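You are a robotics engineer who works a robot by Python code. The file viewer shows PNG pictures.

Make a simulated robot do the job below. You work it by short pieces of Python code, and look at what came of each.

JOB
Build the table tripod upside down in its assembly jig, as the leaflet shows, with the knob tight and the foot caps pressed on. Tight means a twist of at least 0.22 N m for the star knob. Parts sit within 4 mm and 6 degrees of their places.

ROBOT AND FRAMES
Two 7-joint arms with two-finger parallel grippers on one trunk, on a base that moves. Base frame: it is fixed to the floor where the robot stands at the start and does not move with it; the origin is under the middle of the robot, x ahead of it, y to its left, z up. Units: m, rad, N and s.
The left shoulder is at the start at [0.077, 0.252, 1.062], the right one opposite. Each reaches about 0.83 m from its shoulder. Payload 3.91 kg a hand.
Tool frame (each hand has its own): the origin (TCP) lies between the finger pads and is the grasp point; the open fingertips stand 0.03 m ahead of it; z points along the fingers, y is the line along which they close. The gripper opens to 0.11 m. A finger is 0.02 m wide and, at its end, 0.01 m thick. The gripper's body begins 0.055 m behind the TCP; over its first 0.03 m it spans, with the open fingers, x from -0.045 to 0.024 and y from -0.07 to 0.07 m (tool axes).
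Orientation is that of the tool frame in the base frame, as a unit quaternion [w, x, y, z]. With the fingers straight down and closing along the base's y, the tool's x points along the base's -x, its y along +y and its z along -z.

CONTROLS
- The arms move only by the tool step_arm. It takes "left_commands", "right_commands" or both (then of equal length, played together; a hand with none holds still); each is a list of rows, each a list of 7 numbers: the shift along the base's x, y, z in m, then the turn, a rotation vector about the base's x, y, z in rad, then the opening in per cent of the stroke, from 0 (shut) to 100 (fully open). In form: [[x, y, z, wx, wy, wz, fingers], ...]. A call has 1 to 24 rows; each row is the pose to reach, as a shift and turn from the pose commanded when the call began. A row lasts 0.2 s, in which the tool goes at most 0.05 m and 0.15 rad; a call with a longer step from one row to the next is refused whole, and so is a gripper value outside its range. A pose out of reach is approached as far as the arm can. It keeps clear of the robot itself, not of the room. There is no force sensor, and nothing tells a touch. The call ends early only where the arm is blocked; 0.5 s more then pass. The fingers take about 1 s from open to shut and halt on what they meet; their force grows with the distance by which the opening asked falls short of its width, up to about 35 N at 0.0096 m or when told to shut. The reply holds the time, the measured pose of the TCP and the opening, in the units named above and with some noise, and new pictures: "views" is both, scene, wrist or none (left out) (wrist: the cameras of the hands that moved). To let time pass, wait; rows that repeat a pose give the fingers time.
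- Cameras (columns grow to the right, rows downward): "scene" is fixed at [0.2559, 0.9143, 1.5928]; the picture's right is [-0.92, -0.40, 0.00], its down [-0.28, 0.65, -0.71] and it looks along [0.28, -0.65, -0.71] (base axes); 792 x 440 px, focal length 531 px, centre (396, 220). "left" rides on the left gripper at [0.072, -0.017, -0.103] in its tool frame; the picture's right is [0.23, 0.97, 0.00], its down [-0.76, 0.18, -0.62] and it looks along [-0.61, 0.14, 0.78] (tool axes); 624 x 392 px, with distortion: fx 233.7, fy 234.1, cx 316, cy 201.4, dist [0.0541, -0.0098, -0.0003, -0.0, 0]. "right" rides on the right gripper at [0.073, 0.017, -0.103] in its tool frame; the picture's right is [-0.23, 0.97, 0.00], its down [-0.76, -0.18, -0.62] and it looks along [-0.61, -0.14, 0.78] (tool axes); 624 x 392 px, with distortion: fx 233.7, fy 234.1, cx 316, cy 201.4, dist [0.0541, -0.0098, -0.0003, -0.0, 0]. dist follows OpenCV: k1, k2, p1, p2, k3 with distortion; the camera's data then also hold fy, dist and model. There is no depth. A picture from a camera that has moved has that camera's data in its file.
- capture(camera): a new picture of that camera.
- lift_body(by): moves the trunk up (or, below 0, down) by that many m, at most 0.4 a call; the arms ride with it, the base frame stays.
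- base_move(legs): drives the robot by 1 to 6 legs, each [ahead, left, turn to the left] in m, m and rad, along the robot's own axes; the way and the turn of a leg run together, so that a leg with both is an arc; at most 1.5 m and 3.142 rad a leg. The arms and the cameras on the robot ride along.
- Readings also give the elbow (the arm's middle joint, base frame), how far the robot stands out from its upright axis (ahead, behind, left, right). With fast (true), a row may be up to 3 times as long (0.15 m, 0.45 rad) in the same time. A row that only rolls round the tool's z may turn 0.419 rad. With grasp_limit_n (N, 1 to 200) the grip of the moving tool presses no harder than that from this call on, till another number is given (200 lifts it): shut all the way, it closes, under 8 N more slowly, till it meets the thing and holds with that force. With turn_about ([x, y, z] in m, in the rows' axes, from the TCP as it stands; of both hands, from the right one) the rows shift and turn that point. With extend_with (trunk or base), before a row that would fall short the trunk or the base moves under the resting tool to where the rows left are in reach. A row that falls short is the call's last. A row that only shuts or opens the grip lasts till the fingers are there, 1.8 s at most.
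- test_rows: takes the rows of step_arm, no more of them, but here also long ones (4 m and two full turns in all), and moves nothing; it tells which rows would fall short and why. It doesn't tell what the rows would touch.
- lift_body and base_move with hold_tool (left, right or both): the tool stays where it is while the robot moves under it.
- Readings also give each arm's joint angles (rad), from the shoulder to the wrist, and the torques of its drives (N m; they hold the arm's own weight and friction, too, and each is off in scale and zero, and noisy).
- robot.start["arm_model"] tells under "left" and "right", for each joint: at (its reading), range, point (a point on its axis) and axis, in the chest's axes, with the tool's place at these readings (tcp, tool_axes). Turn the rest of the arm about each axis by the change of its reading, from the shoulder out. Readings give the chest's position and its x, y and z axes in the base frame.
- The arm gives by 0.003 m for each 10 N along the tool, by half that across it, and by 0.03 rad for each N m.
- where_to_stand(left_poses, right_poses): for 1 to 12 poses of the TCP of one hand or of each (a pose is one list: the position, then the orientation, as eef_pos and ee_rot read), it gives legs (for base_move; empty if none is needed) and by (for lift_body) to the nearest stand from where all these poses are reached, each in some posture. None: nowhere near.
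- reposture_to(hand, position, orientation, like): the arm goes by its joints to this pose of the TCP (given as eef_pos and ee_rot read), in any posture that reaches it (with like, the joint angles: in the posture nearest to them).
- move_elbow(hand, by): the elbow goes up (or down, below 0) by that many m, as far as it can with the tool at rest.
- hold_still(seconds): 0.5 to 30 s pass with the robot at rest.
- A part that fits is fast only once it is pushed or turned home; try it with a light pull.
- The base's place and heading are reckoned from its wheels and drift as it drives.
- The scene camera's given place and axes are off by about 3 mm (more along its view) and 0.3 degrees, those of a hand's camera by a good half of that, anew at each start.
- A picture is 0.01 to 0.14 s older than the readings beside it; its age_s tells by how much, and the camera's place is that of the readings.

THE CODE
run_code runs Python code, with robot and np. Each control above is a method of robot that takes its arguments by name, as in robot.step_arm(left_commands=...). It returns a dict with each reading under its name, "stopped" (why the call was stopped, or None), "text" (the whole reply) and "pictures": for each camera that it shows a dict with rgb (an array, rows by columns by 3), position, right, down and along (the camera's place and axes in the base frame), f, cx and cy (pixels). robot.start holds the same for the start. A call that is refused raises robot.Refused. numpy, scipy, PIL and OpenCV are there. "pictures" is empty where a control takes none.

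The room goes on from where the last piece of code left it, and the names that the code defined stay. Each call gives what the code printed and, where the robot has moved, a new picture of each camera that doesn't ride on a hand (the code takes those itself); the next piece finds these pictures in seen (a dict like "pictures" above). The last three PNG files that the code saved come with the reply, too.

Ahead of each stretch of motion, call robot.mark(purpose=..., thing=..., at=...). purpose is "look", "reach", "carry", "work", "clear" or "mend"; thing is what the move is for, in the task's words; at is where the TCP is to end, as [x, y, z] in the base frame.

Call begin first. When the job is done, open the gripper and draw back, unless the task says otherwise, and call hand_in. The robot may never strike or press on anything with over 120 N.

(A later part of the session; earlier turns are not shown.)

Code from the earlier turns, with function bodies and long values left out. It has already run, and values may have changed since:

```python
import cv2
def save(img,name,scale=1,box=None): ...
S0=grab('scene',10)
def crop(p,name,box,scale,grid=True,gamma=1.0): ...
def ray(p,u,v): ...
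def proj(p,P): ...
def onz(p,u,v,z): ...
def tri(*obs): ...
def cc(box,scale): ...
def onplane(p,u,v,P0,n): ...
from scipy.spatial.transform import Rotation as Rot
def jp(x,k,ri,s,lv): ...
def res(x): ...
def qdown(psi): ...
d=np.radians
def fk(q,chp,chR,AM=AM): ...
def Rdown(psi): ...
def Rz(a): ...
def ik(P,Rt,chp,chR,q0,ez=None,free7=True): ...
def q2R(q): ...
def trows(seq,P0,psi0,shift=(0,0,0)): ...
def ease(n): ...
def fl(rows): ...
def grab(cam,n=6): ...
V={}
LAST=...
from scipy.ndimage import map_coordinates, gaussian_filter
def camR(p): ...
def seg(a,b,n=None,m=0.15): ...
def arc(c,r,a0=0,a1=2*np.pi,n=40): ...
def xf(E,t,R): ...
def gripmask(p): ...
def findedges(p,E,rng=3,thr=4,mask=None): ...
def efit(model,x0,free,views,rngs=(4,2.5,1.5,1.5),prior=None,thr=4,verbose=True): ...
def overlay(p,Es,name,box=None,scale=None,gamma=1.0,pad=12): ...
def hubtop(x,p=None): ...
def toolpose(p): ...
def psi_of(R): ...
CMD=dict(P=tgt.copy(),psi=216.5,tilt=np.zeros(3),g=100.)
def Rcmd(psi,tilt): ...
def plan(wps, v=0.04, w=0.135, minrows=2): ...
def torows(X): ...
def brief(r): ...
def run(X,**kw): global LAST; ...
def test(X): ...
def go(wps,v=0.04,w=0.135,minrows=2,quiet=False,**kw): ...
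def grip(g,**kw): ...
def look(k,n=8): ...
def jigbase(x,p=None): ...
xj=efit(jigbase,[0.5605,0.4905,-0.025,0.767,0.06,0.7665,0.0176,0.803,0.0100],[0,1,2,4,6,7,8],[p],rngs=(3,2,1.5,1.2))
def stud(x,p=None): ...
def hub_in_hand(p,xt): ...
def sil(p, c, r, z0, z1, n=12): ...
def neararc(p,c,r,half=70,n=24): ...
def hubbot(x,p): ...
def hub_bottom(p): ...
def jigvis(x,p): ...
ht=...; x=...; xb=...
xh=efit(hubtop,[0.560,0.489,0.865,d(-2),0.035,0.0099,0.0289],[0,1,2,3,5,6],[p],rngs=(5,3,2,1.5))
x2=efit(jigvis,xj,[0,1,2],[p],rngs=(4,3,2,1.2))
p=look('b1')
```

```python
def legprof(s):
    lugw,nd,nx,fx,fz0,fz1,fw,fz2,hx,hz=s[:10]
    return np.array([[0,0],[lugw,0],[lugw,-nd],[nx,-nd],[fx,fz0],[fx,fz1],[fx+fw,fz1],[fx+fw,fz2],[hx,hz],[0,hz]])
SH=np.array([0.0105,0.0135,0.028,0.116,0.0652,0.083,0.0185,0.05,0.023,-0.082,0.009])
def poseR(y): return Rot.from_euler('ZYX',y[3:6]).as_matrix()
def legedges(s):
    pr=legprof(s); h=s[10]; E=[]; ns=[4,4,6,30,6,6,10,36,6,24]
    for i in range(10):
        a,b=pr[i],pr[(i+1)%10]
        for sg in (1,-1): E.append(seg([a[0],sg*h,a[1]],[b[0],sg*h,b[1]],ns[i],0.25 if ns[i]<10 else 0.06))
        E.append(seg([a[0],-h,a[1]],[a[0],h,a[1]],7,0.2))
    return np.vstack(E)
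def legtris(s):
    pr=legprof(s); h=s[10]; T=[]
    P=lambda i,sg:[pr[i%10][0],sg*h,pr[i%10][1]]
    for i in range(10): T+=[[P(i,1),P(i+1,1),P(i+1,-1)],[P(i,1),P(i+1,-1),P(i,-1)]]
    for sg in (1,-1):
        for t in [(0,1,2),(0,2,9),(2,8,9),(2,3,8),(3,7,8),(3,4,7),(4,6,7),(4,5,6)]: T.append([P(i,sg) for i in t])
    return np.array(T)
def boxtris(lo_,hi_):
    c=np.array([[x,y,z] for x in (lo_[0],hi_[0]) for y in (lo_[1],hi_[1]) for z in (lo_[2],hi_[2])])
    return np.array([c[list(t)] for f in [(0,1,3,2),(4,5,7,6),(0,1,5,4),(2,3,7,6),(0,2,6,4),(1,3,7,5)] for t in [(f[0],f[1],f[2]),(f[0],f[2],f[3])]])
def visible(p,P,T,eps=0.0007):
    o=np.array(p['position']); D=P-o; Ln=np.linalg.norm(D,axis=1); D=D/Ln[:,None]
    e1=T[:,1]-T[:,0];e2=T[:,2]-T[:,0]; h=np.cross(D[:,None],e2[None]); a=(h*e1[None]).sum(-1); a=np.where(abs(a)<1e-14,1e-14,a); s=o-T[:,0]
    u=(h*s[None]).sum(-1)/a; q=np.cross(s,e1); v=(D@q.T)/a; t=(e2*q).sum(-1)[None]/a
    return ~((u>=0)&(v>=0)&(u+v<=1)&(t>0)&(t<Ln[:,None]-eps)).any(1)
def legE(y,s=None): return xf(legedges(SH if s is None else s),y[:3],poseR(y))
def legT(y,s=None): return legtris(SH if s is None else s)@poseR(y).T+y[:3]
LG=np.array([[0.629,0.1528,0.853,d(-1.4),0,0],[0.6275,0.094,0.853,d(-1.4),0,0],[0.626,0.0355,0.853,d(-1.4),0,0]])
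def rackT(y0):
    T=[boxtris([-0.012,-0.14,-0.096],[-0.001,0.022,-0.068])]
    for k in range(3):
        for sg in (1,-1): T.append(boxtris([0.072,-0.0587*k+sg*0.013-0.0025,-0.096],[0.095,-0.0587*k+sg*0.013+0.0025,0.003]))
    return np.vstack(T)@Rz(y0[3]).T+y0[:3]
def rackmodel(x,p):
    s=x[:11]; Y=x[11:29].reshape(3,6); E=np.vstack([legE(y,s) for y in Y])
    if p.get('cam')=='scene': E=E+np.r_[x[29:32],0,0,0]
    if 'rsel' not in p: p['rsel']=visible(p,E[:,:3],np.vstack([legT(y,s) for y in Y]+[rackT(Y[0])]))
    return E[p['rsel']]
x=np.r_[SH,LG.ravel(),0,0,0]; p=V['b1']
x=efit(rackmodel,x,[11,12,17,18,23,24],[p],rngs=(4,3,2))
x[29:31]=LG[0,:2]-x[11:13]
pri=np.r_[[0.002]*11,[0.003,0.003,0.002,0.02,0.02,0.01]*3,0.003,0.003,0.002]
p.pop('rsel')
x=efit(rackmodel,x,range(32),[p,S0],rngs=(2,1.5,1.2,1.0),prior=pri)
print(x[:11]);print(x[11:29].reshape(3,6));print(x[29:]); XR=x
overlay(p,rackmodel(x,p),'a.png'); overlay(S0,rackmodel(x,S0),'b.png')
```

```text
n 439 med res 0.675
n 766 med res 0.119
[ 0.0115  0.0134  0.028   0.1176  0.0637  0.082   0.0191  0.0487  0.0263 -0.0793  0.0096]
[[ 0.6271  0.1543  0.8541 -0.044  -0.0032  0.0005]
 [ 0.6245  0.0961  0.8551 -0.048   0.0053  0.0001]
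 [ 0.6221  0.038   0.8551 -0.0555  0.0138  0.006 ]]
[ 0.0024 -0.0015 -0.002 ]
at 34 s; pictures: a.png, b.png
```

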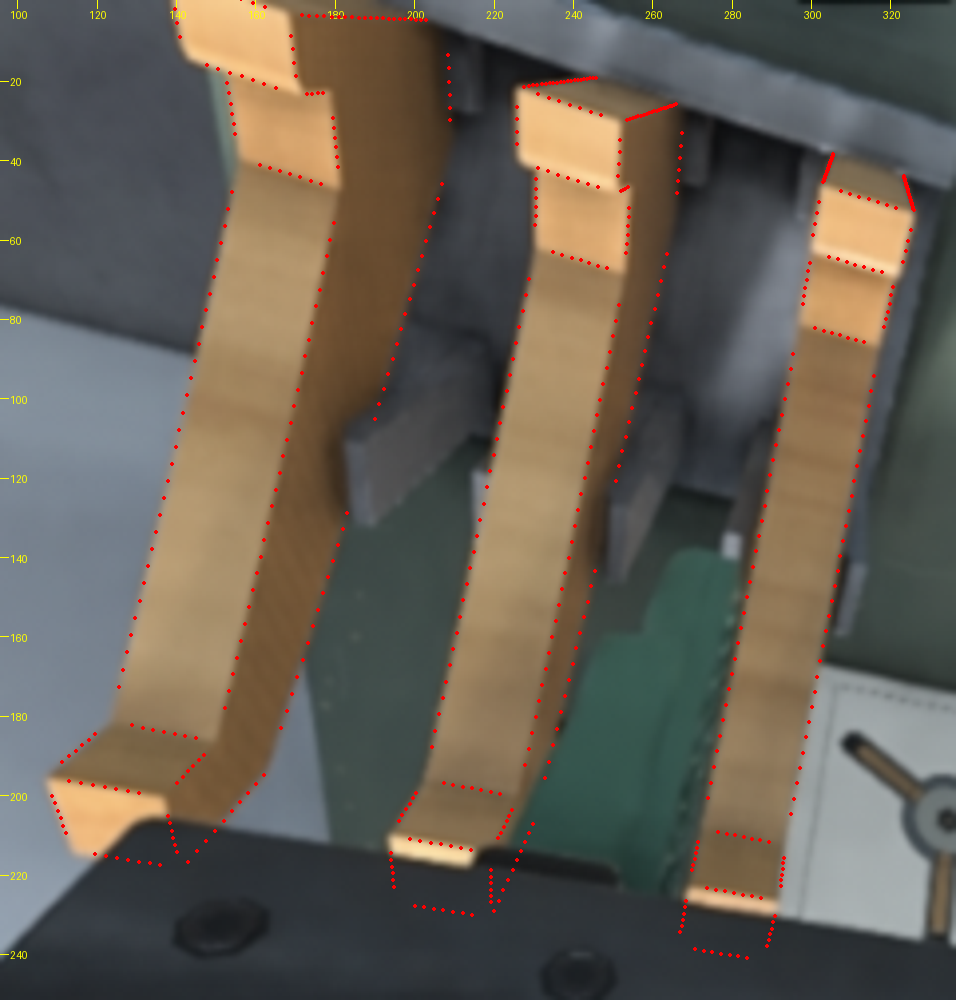

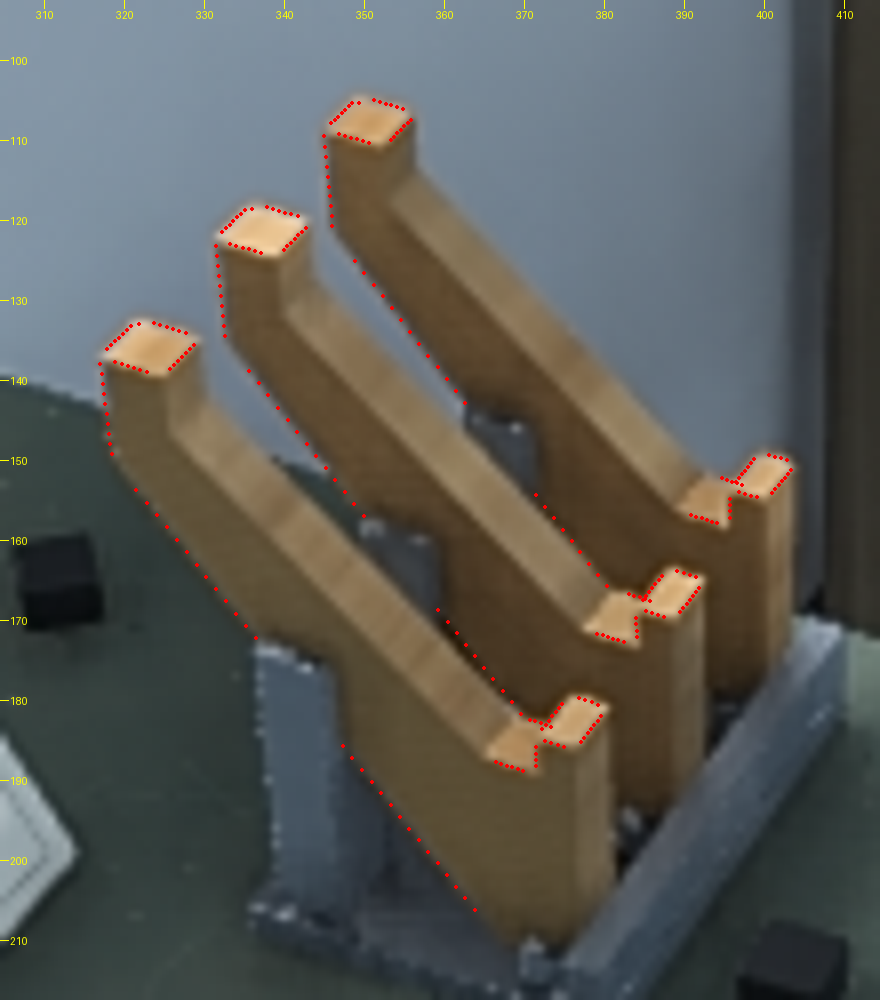

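```python
p=V['a4']; xh4=np.array([0.5813,0.3674,0.8531,0.354,0.035,0.0099,0.0289])
def slotfloor(x,k,z):
    hw=x[5];rb_=x[6];xo=np.sqrt(0.035**2-hw**2)
    E=np.vstack([seg([rb_,-hw,z],[rb_,hw,z],8),arc([0,0,z],0.035,-0.27,0.27,8),seg([rb_,hw,z],[xo,hw,z],3),seg([rb_,-hw,z],[xo,-hw,z],3)])
    return xf(E,x[:3],Rz(x[3]+k*2*np.pi/3))
overlay(p,[slotfloor(xh4,1,z) for z in (-0.06,-0.07,-0.08)],'a.png',box=(265,52,320,122))
S2=grab('scene',10)
xhS=efit(hubtop,[0.559,0.4895,0.865,d(-2),0.035,0.0097,0.0289],[0,1,2,3],[S2],rngs=(3,2,1.5)); print(xhS,np.degrees(xhS[3]))
overlay(S2,[hubtop(xhS)]+[slotfloor(xhS,1,z) for z in (-0.06,-0.07,-0.08)],'b.png',box=(300,290,370,375))
A=cc((236,250),15)
n0=Rz(-0.035)@np.array([0,1,0]); c0=np.array([0.559,0.4895,0])
for nm,xy in dict(saddle_in=(438,350),saddle_out=(273,178),cheek_in=(408,160),cheek_out=(273,108)).items():
    P=onplane(S0,*A(*xy),c0-0.0105*n0,n0); print(nm,P,np.linalg.norm(P[:2]-c0[:2]))
crop(V['a5'],'c.png',(350,0,450,60),10)
```

```text
n 93 med res 0.075
[ 0.5589  0.4902  0.8647 -0.0325  0.035   0.0097  0.0289] -1.860229835077842
saddle_in [0.6935 0.4743 0.8846] 0.13539502599209746
saddle_out [0.7117 0.4736 0.9055] 0.15351721748606503
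cheek_in [0.6902 0.4744 0.9195] 0.13207463136583247
cheek_out [0.7086 0.4738 0.9191] 0.1503928600589484
at 34 s; pictures: a.png, b.png, c.png
```

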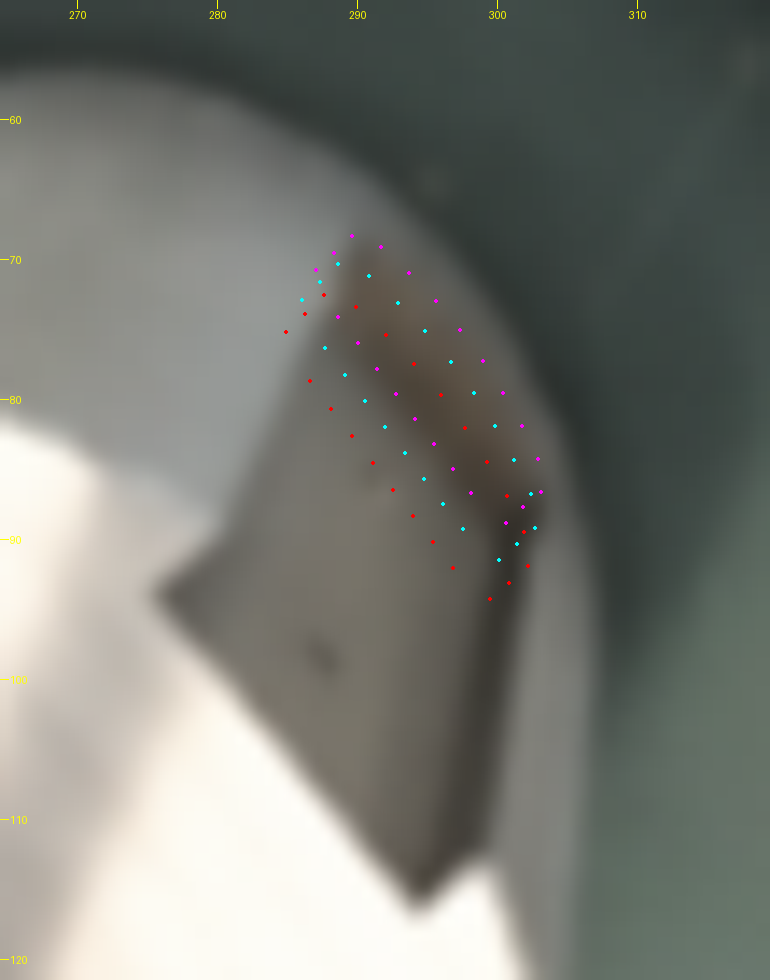

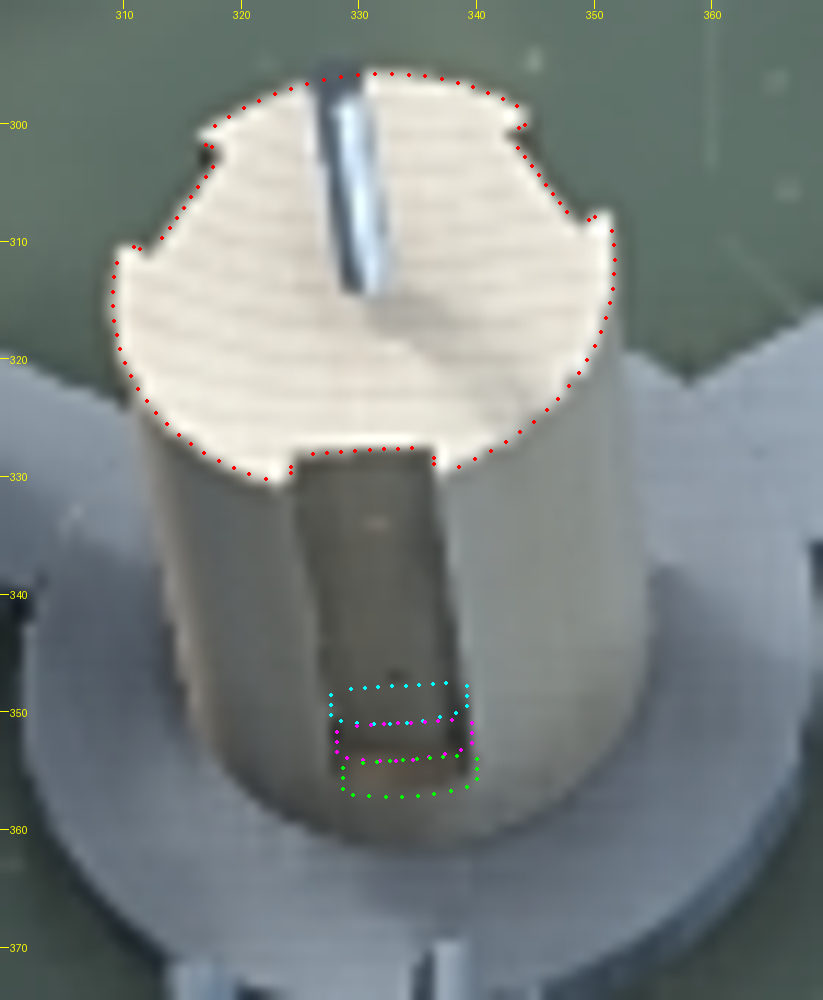

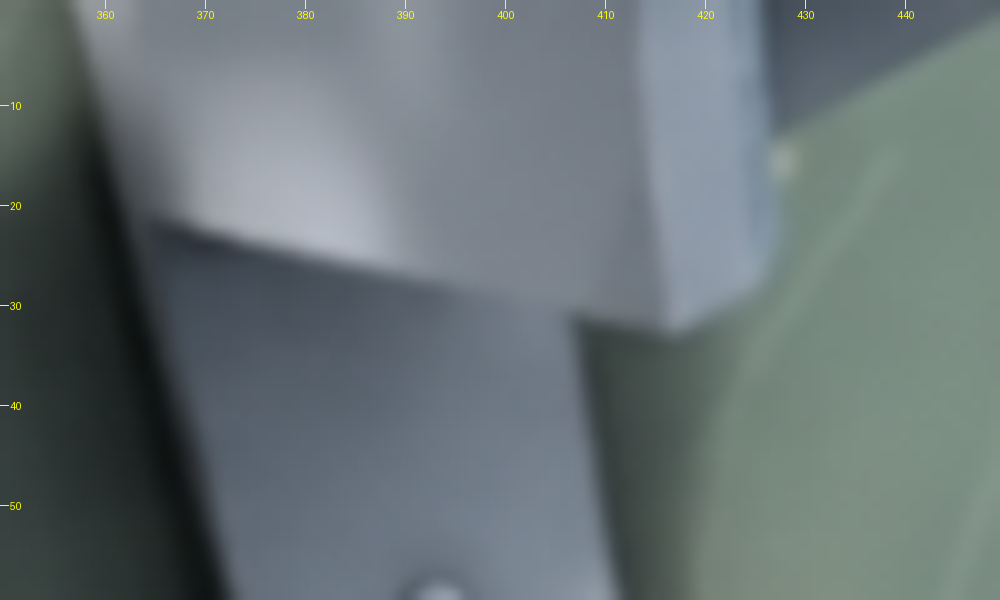

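```python
SH=XR[:11].copy(); LG=XR[11:29].reshape(3,6).copy()
sl=(SH[7]-SH[9])/(SH[3]+SH[6]-SH[8]); SH[8]-=(0.089+SH[9])/sl; SH[9]=-0.089; print(SH)
def legfit(p,y0,free=(0,1,2,3,4),rngs=(5,3,2,1.2),occ=None,prior=(0.005,0.005,0.003,0.03,0.03,0.01),s=None):
    y=np.array(y0,float)
    for rg in (rngs[:2],rngs[2:]):
        E=legE(y,s); T=legT(y,s) if occ is None else np.vstack([legT(y,s),occ]); sel=visible(p,E[:,:3],T)&((E[:,:3]-p['position'])@p['along']>0.02)
        y=efit(lambda x,p:legE(x,s)[sel],y,free,[p],rngs=rg,prior=prior,verbose=rg==rngs[2:])
    return y,legE(y,s)[sel]
def to_tool(p,y): return p['R'].T@(y[:3]-p['tcp']),p['R'].T@poseR(y)
def from_tool(p,h): return np.r_[p['tcp']+p['R']@h[0],Rot.from_matrix(p['R']@h[1]).as_euler('ZYX')]
RL=Rdown(np.pi).T
def hprint(h): print('leg in tool mm',h[0]*1000,'rot deg (tool xyz)',np.degrees(Rot.from_matrix(h[1]@RL.T).as_rotvec()))
go([([0.6761,0.1522,0.925],177.5,36),([0.6761,0.1517,0.857],177.5,35)],v=0.025,quiet=True)
p=look('b2'); y,E=legfit(p,LG[0],occ=rackT(LG[0])); print(y); h=to_tool(p,y); hprint(h); overlay(p,E,'a.png',box=(200,0,440,260))
```

```text
[ 0.0115  0.0134  0.028   0.1176  0.0637  0.082   0.0191  0.0487  0.0179 -0.089   0.0096]
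b2 tcp [0.6761 0.153  0.8571] -cmd [0.0024 1.2672 0.051 ] rot err [-0.0029 -0.004   0.0056] w 0.0389
n 123 med res 0.155
[ 0.6281  0.1555  0.8554 -0.0449  0.0005  0.0005]
leg in tool mm [48.0317  0.7058  1.4325] rot deg (tool xyz) [-0.1835  0.2672  0.3917]
at 35 s; pictures: scene, a.png
```

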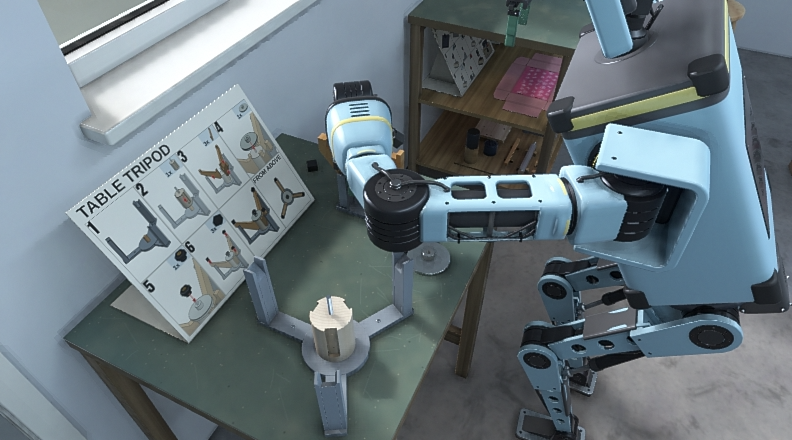

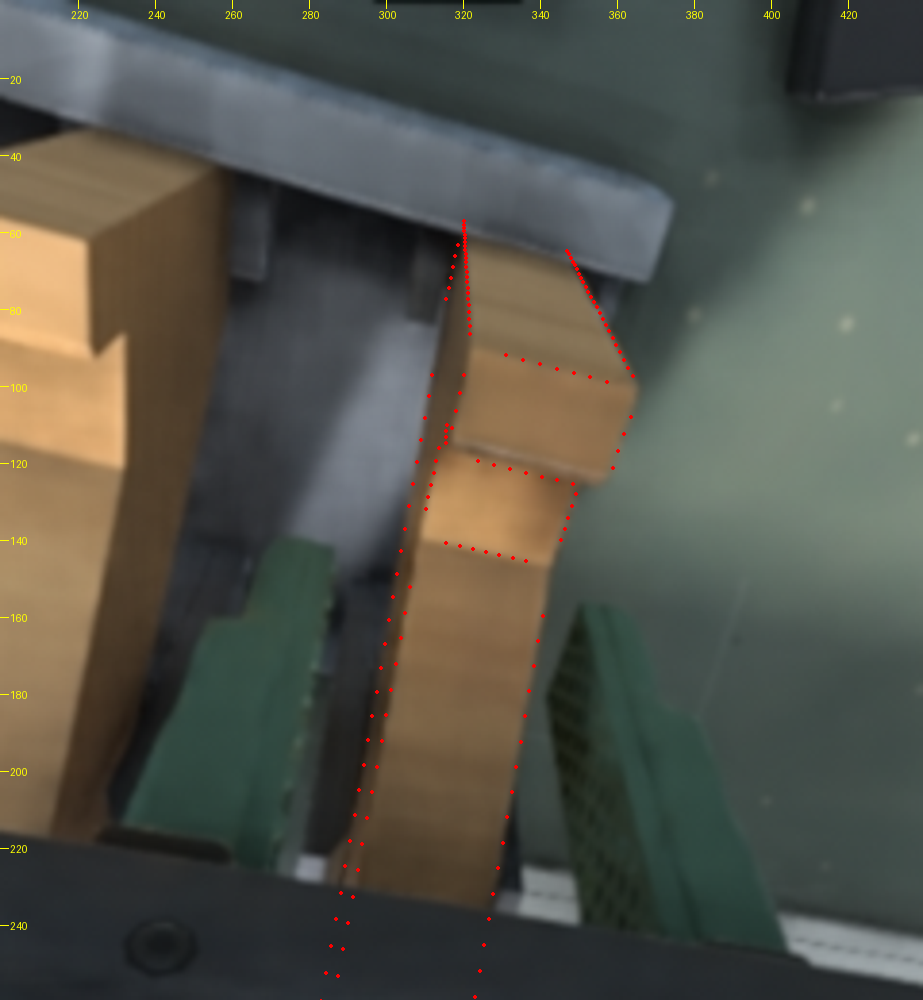

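```python
grip(0)
p=look('b3'); y,E=legfit(p,y,occ=rackT(LG[0])); h=to_tool(p,y); hprint(h)
robot.mark(purpose='carry',thing='first leg into the hub slot and its post',at=[0.638,0.484,0.877])
go([([0.6765,0.1525,0.905],177.5,0),([0.668,0.20,0.955],177.5,0),([0.642,0.42,0.972],177.4,0),([0.6385,0.484,0.966],177.3,0)],v=0.035)
p=look('b4'); y,E=legfit(p,from_tool(p,h)); h=to_tool(p,y); hprint(h)
def hubvis(x,p): return hubtop(x)[p['hsel']]
def hubfit(p,x0,occ,free=(0,1,2,3),rngs=(4,3,2,1.2)):
    E=hubtop(x0); occ=np.vstack([occ,boxtris([x0[0]-0.005,x0[1]-0.005,x0[2]],[x0[0]+0.005,x0[1]+0.005,x0[2]+0.046])])
    p['hsel']=np.all([visible(p,E[:,:3]+o,occ) for o in ([0.001,0,0],[-0.001,0,0],[0,0.001,0],[0,-0.001,0])],0)
    x=efit(hubvis,x0,free,[p],rngs=rngs); return x,hubvis(x,p)
xh,Eh=hubfit(p,xh,legT(y)); print('hub',xh,np.degrees(xh[3]))
def report(y,xh,k):
    a=xh[3]+k*2*np.pi/3; Ra=Rz(a); R_=poseR(y)
    f=lambda v:Ra.T@(y[:3]+R_@np.array(v)-xh[:3])*1000
    print('in slot frame (radial,lateral,above hub top) lug',f([0,0,0]),'heel',f([0,0,SH[9]]),'foot',f([0.127,0,0.082]),'ypr',np.degrees([(y[3]-a+np.pi)%(2*np.pi)-np.pi,y[4],y[5]]))
report(y,xh,0)
overlay(p,[E,Eh],'a.png',box=(220,0,420,200))
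```

```text
width 0.0184
b3 tcp [0.6761 0.1529 0.857 ] -cmd [-0.004   1.1553  0.0449] rot err [-0.0031 -0.004   0.0056] w 0.0184
n 85 med res 0.143
leg in tool mm [48.1013  0.3788  1.7408] rot deg (tool xyz) [-0.19    0.2101  0.6665]
   time_s: 39.2
   left_eef_pos: [0.6381, 0.4833, 0.9669]
   left_ee_rot: [0.0, 0.024, 1.0, 0.001]
   left_gripper_width: 0.0184
   left_joint angles: [2.224, 1.14, -1.417, 1.431, -1.567, 1.812, -2.892]
   left_joint torques: [14.97, -1.67, 8.14, 1.09, -0.1, 0.1, -0.17]
   left_elbow: [0.3466, 0.5415, 1.0799]
   left joints allow a turn about the tool's z of: [0.0, -5.76]
   chest position: [0.1613, -0.0009, 1.0733]
b4 tcp [0.6389 0.4831 0.9662] -cmd [ 0.3721 -0.9344  0.1734] rot err [ 0.0015 -0.0035 -0.0001] w 0.0184
n 87 med res 0.152
leg in tool mm [48.0633  0.5115  2.515 ] rot deg (tool xyz) [-0.188  -0.0923  0.7136]
n 44 med res 0.202
hub [ 0.5609  0.4883  0.8654 -0.0377  0.035   0.0097  0.0289] -2.160298398569211
in slot frame (radial,lateral,above hub top) lug [30.0394 -1.3675 98.0825] heel [30.4928 -0.9298  9.0847] foot [156.5895  -4.5588 180.7135] ypr [-1.2579 -0.2856  0.2881]
at 39 s; pictures: scene, a.png
```

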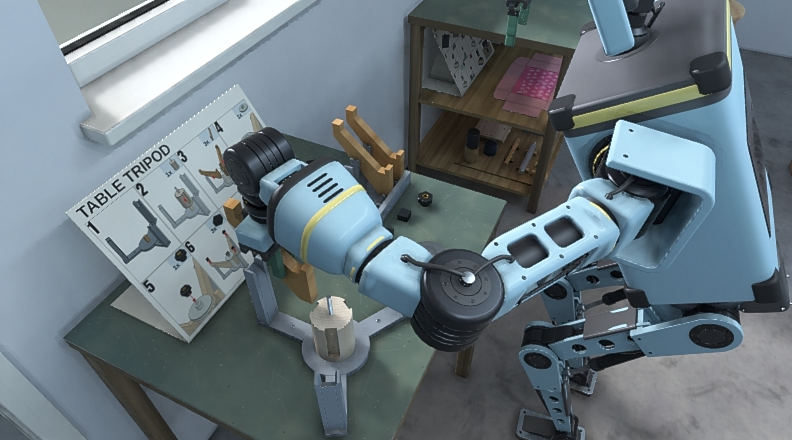

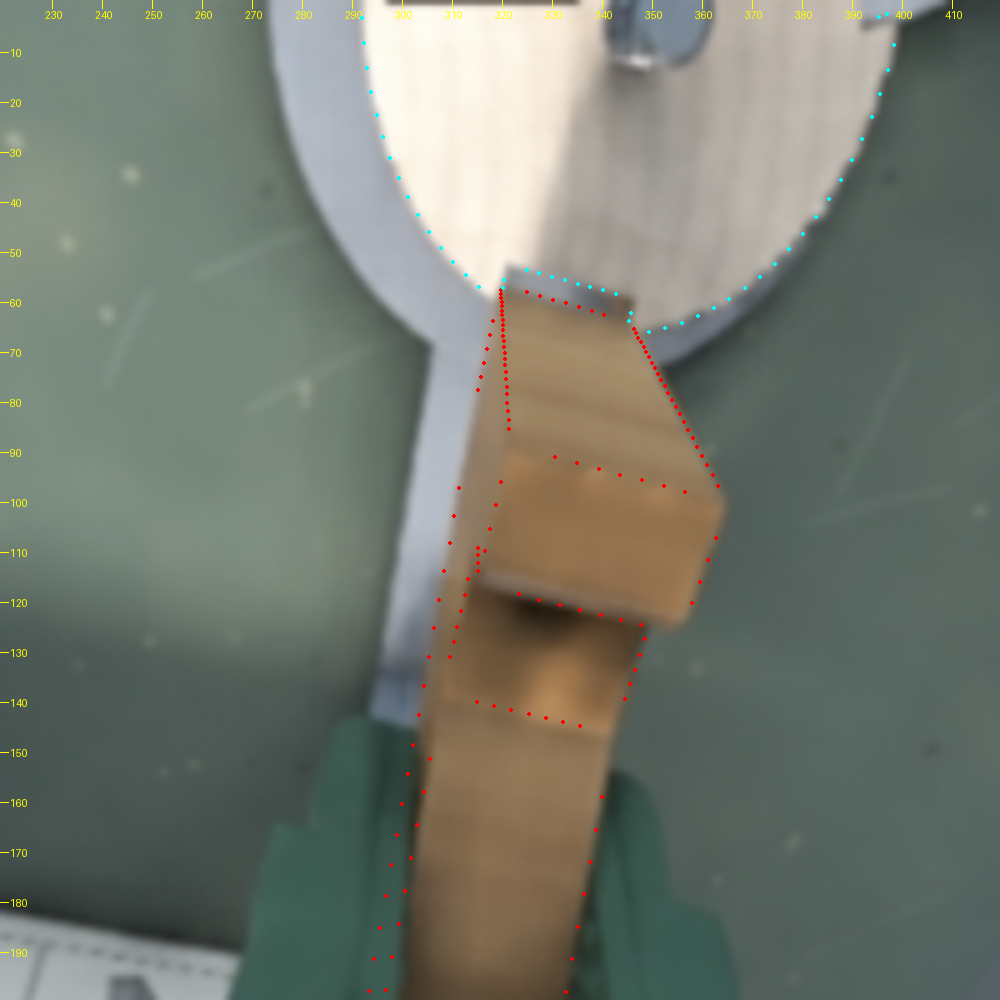

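```python
crop(p,'a.png',(305,42,365,102),16)
def enh(p,name,box,scale,lo_=None,hi_=None):
    a=p['f32'][box[1]:box[3],box[0]:box[2]]; lo_=np.percentile(a,1) if lo_ is None else lo_; hi_=np.percentile(a,97) if hi_ is None else hi_
    return crop(np.uint8(np.clip((p['f32']-lo_)/(hi_-lo_),0,1)*255),name,box,scale)
enh(p,'b.png',(270,80,380,240),6.5,30,170)
S3=grab('scene',8); overlay(S3,[legE(y)],'c.png',box=(215,185,365,345))
```

```text
at 39 s; pictures: a.png, b.png, c.png
```

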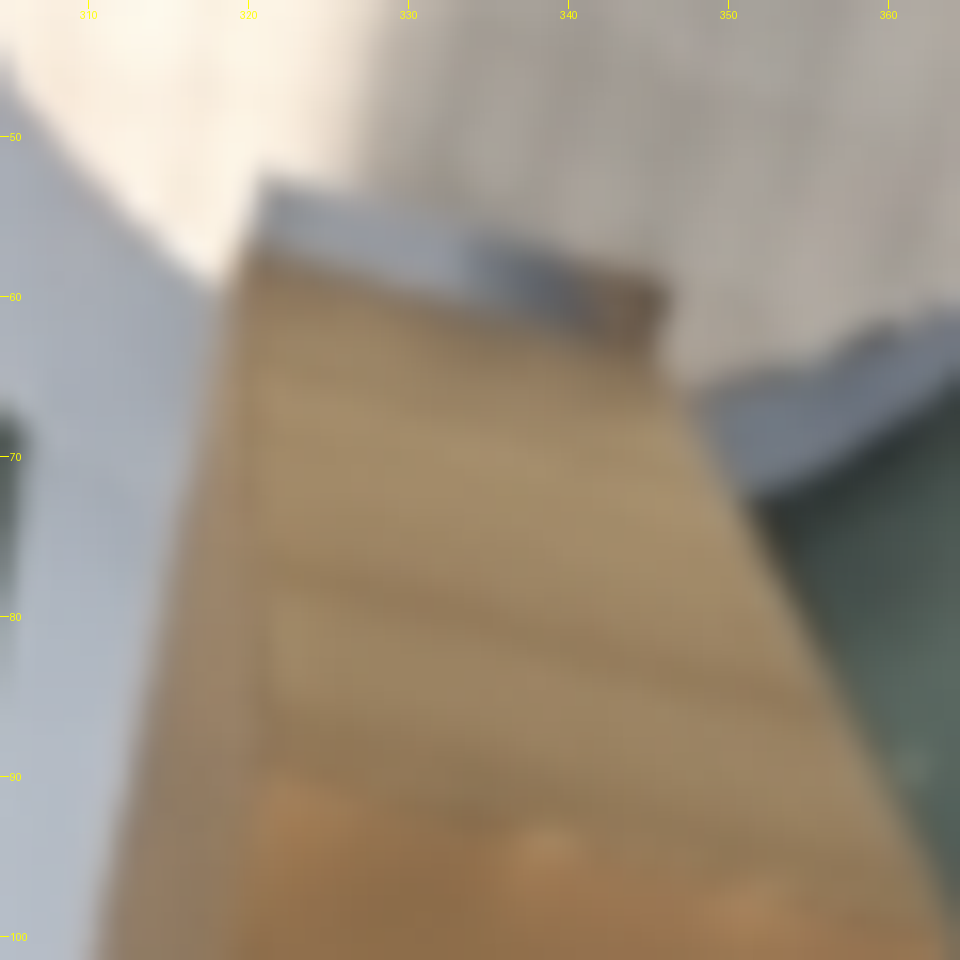

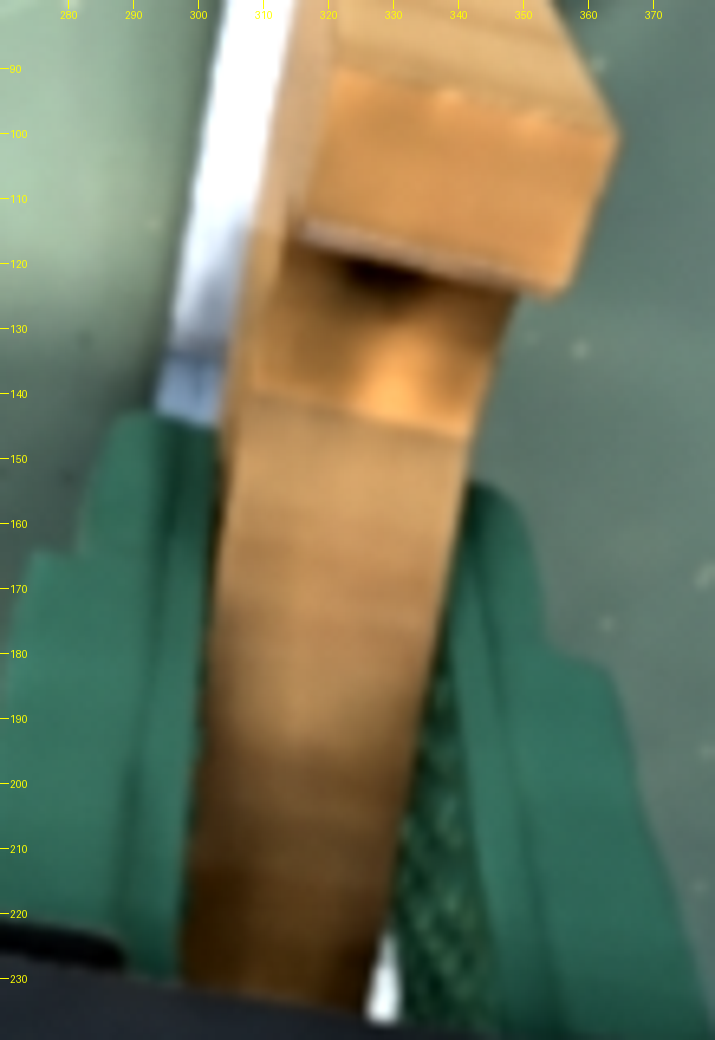

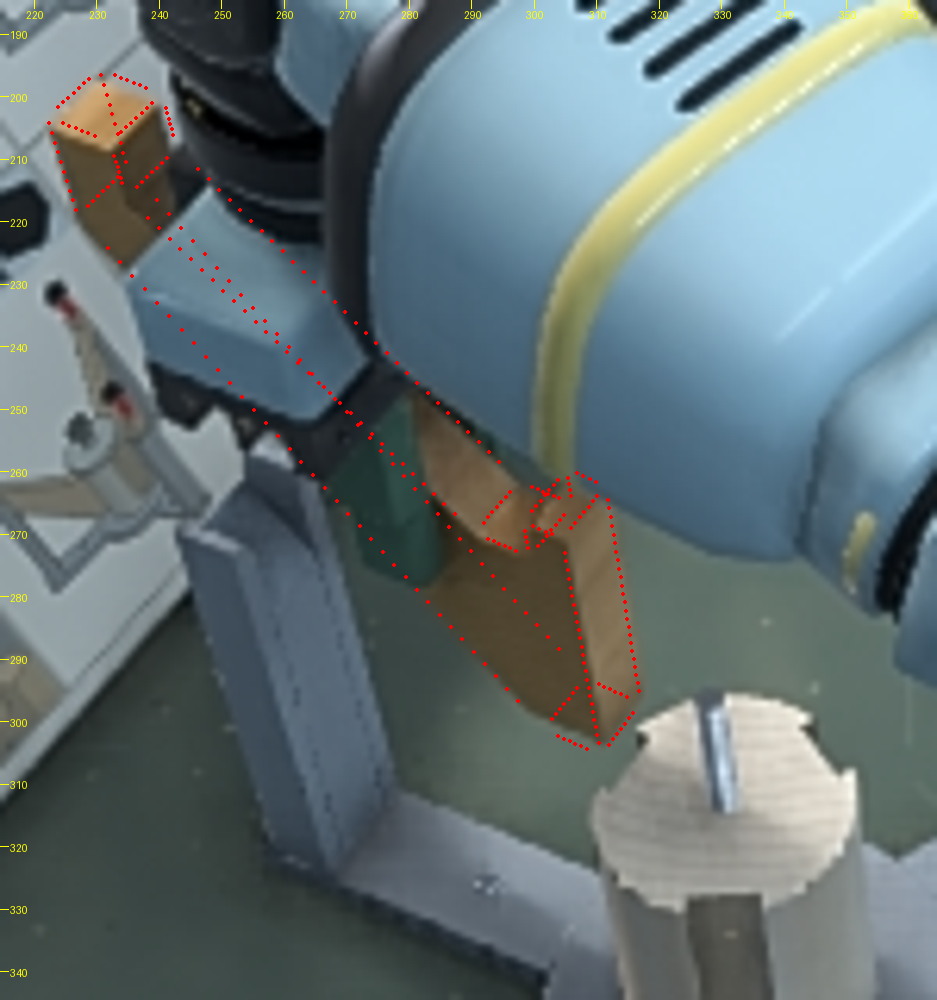

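```python
def handedges(s):
    pr=legprof(s); h=s[10]; P=lambda i,sg:np.array([pr[i][0],sg*h,pr[i][1]]); mix=lambda a,b,t:a+(b-a)*t
    E=[seg(P(0,1),P(1,1),6,0.2),seg(P(2,1),P(3,1),5,0.35),seg(mix(P(3,1),P(4,1),0.02),mix(P(3,1),P(4,1),0.55),30,0),
       seg(P(0,1),mix(P(0,1),P(9,1),0.85),26,0.05),seg(P(0,-1),P(0,1),8,0.2),seg(P(3,-1),P(3,1),6,0.2),seg(P(9,-1),P(9,1),10,0.2),
       seg(mix(P(9,-1),P(8,-1),0.4),P(8,-1),6,0.05),seg(P(8,-1),mix(P(8,-1),P(7,-1),0.28),20,0.03),
       seg(mix(P(3,-1),P(4,-1),0.25),mix(P(3,-1),P(4,-1),0.5),12,0)]
    return np.vstack(E)
def bodymask(p):
    m=np.ones((392,624),np.uint8); cv2.fillPoly(m,[np.int32([[48,246],[78,215],[105,192],[150,197],[152,202],[480,253],[545,325],[624,392],[0,392],[0,345],[72,270]])],0); return m
def nofinger(p):
    p=dict(p); p['g']=np.stack([gaussian_filter(p['f32'][...,c],0.5) for c in range(3)],-1); p['m']=bodymask(p); return p
p=V['b4']; pn=nofinger(p)
def joint(x,q):
    s=x[:11]; y=x[11:17]
    if q['cam']=='scene': return legE(y+np.r_[x[17:20],0,0,0],s)[q['sel']]
    return xf(handedges(s),y[:3],poseR(y))
y0=from_tool(p,(np.array([0.048,0.0002,0.002]),RL)); s0=SH.copy(); s0[9]=-0.086; s0[8]=0.0205; s0[10]=0.0095
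E=legE(y0,s0); uv=proj(S3,E[:,:3]); S3['sel']=visible(S3,E[:,:3],legT(y0,s0),eps=0.003)&((uv[:,1]>280)|((uv[:,0]<240)&(uv[:,1]<224))|((uv[:,0]>286)&(uv[:,1]>265)))
x=np.r_[s0,y0,-0.001,0.001,0]
pri=np.r_[[0.0005]*8,0.004,0.004,0.0005,0.003,0.003,0.003,0.02,0.02,0.02,0.003,0.003,0.003]
x=efit(joint,x,range(20),[pn,S3],rngs=(2.5,2,1.5,1.2),prior=pri); print(x[:11],x[11:17],x[17:]); y=x[11:17]; h=to_tool(p,y); hprint(h)
overlay(p,[joint(x,pn)],'a.png',box=(270,40,380,240)); overlay(S3,[joint(x,S3)],'b.png',box=(215,185,335,315))
```

```text
n 256 med res 0.107
[ 0.0113  0.0135  0.0287  0.1177  0.0637  0.0816  0.0189  0.0487  0.0242 -0.0837  0.0095] [ 0.5911  0.486   0.9632 -0.0553  0.0039 -0.0015] [-0.0015  0.0003  0.0002]
leg in tool mm [47.8775  0.6849  2.8113] rot deg (tool xyz) [0.1807 0.4181 0.466 ]
at 39 s; pictures: a.png, b.png
```

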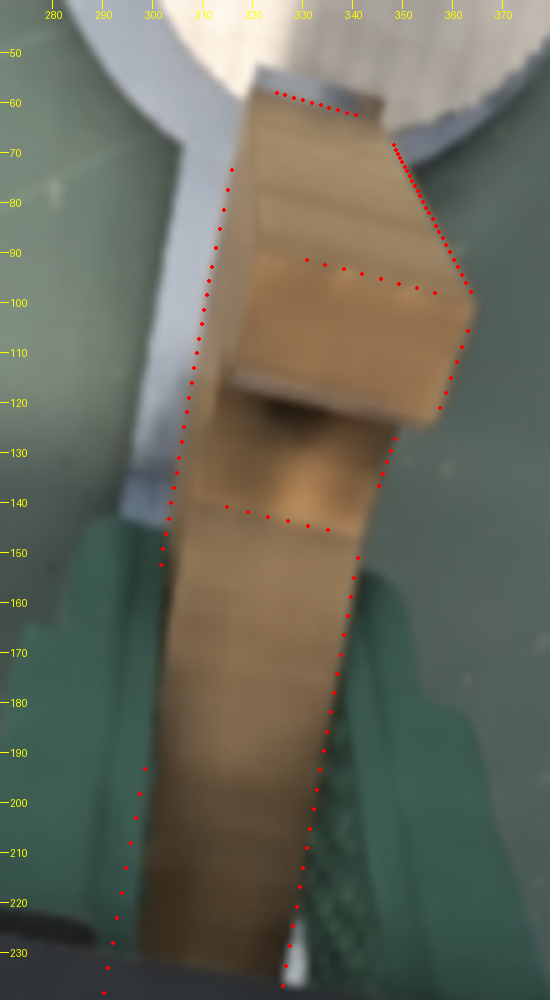

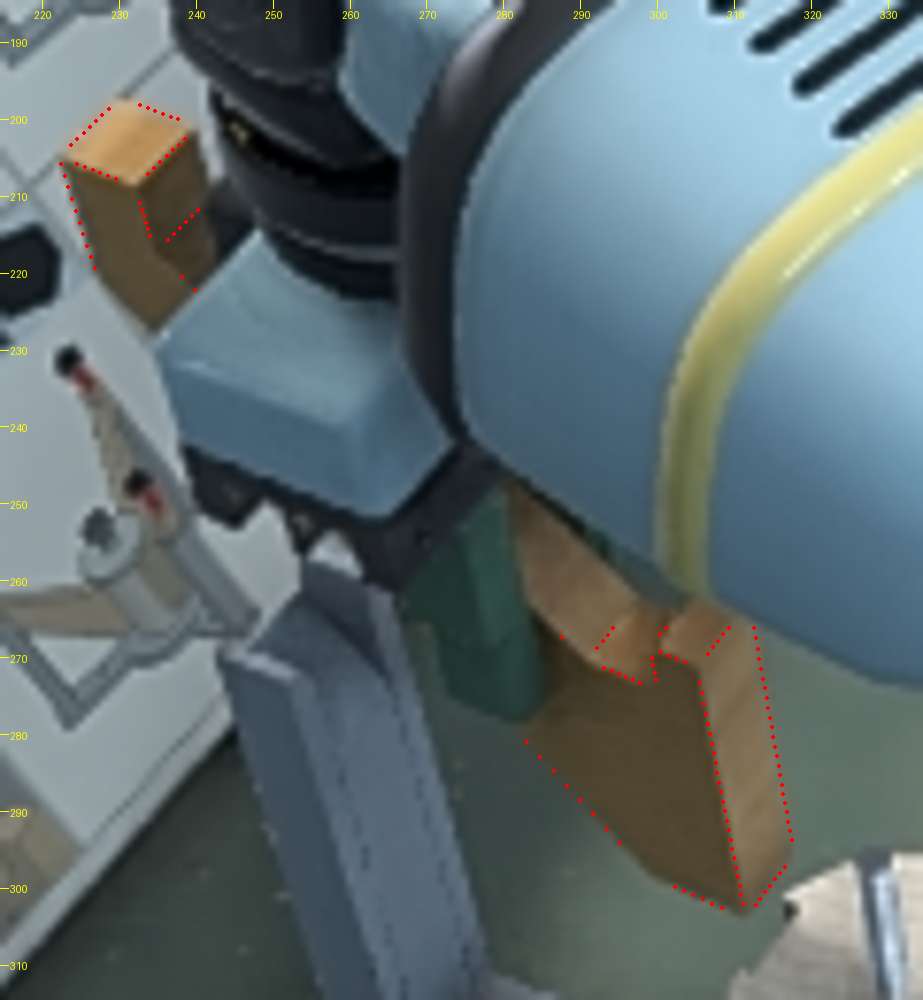

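```python
SH=x[:11].copy()
def handedges(s):
    pr=legprof(s); h=s[10]; P=lambda i,sg:np.array([pr[i][0],sg*h,pr[i][1]]); mix=lambda a,b,t:a+(b-a)*t
    E=[seg(P(0,1),P(1,1),6,0.2),seg(P(2,1),P(3,1),5,0.35),seg(mix(P(3,1),P(4,1),0.02),mix(P(3,1),P(4,1),0.5),30,0),
       seg(P(0,1),mix(P(0,1),P(9,1),0.85),26,0.05),seg(P(0,-1),P(0,1),8,0.2),seg(P(3,-1),P(3,1),6,0.2),seg(P(9,-1),P(9,1),10,0.2),
       seg(mix(P(9,-1),P(8,-1),0.4),P(8,-1),6,0.05),seg(P(8,-1),mix(P(8,-1),P(7,-1),0.22),20,0.03)]
    return np.vstack(E)
def inhand(p,h0,sub=None,prior=(0.002,0.001,0.002,0.01,0.01,0.01)):
    E0=handedges(SH); 
    if sub is not None: E0=E0[sub(E0)]
    m=lambda y,q:xf(E0,y[:3],poseR(y))
    y=efit(m,from_tool(p,h0),range(6),[nofinger(p)],rngs=(2.5,2,1.5,1.2),prior=prior); h=to_tool(p,y); hprint(h); return y,h,m(y,p)
y,h,E=inhand(p,h)
xh[5]=0.0099
xh,Eh=hubfit(p,xh,legT(y)); print('hub',xh,np.degrees(xh[3])); report(y,xh,0)
def correction(p,y,xh,k,yaw_t,rad,hz,lat=0.0):
    # command that puts the heel at (rad,lat,hz) in the slot frame, with leg yaw yaw_t
    a=xh[3]+k*2*np.pi/3; heel=y[:3]+poseR(y)@np.array([0,0,SH[9]]); want=xh[:3]+Rz(a)@np.array([rad,lat,hz])
    dy=(yaw_t-y[3]+np.pi)%(2*np.pi)-np.pi; newtcp=want+Rz(dy)@(p['tcp']-heel)
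    print('shift mm',(newtcp-p['tcp'])*1000,'turn',np.degrees(dy))
    return CMD['P']+newtcp-p['tcp'],CMD['psi']+np.degrees(dy)
JY=d(-2.42)
Pn,psn=correction(p,y,xh,0,JY,0.0303,0.003)
go([(Pn,psn,0)],v=0.006,quiet=True)
p=look('b5'); y,h,E=inhand(p,h); xh,Eh=hubfit(p,xh,legT(y)); print('hub',xh,np.degrees(xh[3])); report(y,xh,0)
overlay(p,[E,Eh],'a.png',box=(295,30,375,110))
```

```text
n 107 med res 0.082
leg in tool mm [47.9048  0.6965  2.776 ] rot deg (tool xyz) [0.177  0.3846 0.5273]
n 41 med res 0.153
hub [ 0.5609  0.4884  0.8653 -0.038   0.035   0.0099  0.0289] -2.1752168154397515
in slot frame (radial,lateral,above hub top) lug [30.181  -1.1926 97.9474] heel [29.9027 -1.3042 14.2412] foot [157.4313  -3.4245 179.5278] ypr [-1.0563  0.189  -0.0799]
shift mm [  0.4822   1.9696 -11.2412] turn 0.8115204468088819
b5 tcp [0.64   0.4857 0.955 ] -cmd [ 0.9834 -0.28    0.2572] rot err [0.0031 0.0004 0.0005] w 0.0184
n 104 med res 0.089
leg in tool mm [47.9383  0.6651  2.671 ] rot deg (tool xyz) [0.1967 0.3767 0.4933]
n 42 med res 0.214
hub [ 0.5608  0.4885  0.8649 -0.034   0.035   0.0099  0.0289] -1.9484519909398494
in slot frame (radial,lateral,above hub top) lug [31.3039  0.4964 87.4246] heel [30.7094  0.4703  3.72  ] foot [158.8799  -0.3781 168.5209] ypr [-0.406   0.4068 -0.0207]
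at 40 s; pictures: scene, a.png
```

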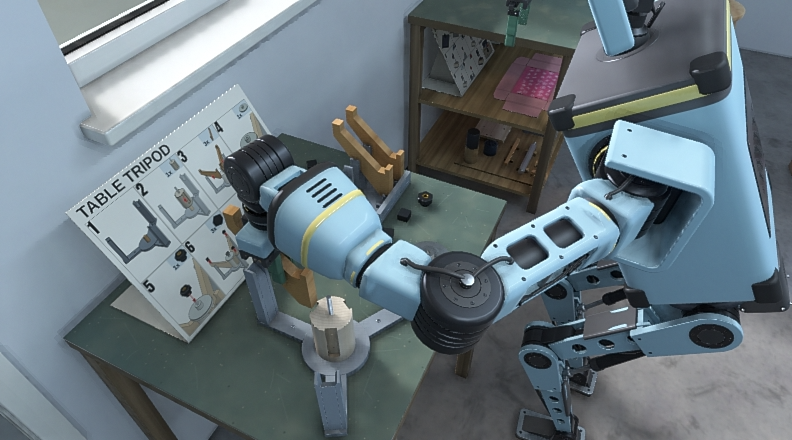

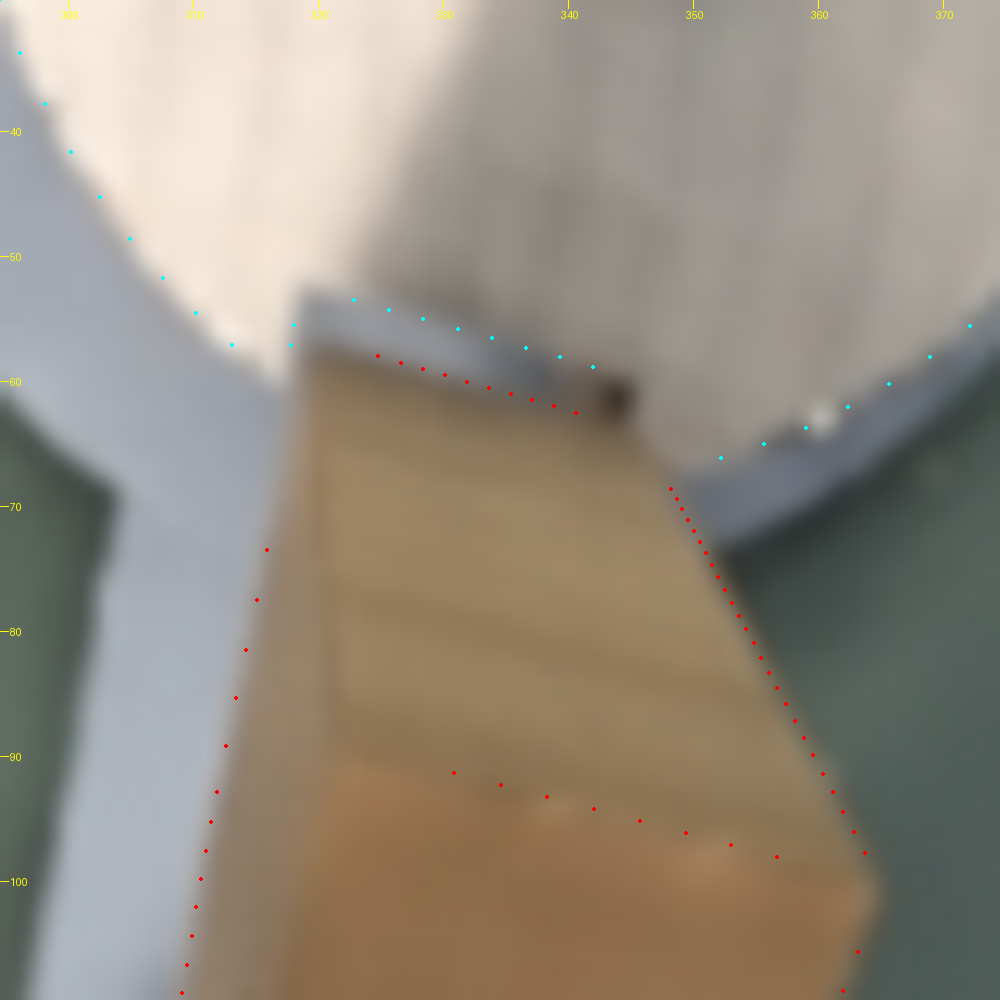

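```python
Pn,psn=correction(p,y,xh,0,y[3],0.0302,-0.004)
go([(Pn+[0,0,0.005],psn,0),(Pn,psn,0)],v=0.004,quiet=True); print(LAST['left_joint torques'])
p=look('b6'); y,h,E=inhand(p,h,sub=lambda E:E[:,2]>-0.07); xh,Eh=hubfit(p,xh,legT(y)); print('hub',xh,np.degrees(xh[3])); report(y,xh,0)
overlay(p,[E,Eh],'a.png',box=(295,30,375,110))
```

```text
shift mm [-0.5251 -0.4527 -7.72  ] turn 0.0
[14.79, -0.77, 8.11, 1.75, -0.04, 0.02, -0.08]
b6 tcp [0.6377 0.4867 0.9467] -cmd [-0.7698  1.1587 -0.3651] rot err [0.0041 0.0012 0.0003] w 0.0184
n 79 med res 0.097
leg in tool mm [48.041   0.6181  2.534 ] rot deg (tool xyz) [0.1946 0.2765 0.4722]
n 36 med res 0.162
hub [ 0.5597  0.4894  0.8643 -0.0537  0.035   0.0099  0.0289] -3.0788496580825595
in slot frame (radial,lateral,above hub top) lug [29.9776  1.0518 79.9307] heel [29.4607  1.0939 -3.7744] foot [157.471    2.6457 161.1458] ypr [0.7377 0.3534 0.0334]
at 41 s; pictures: scene, a.png
```

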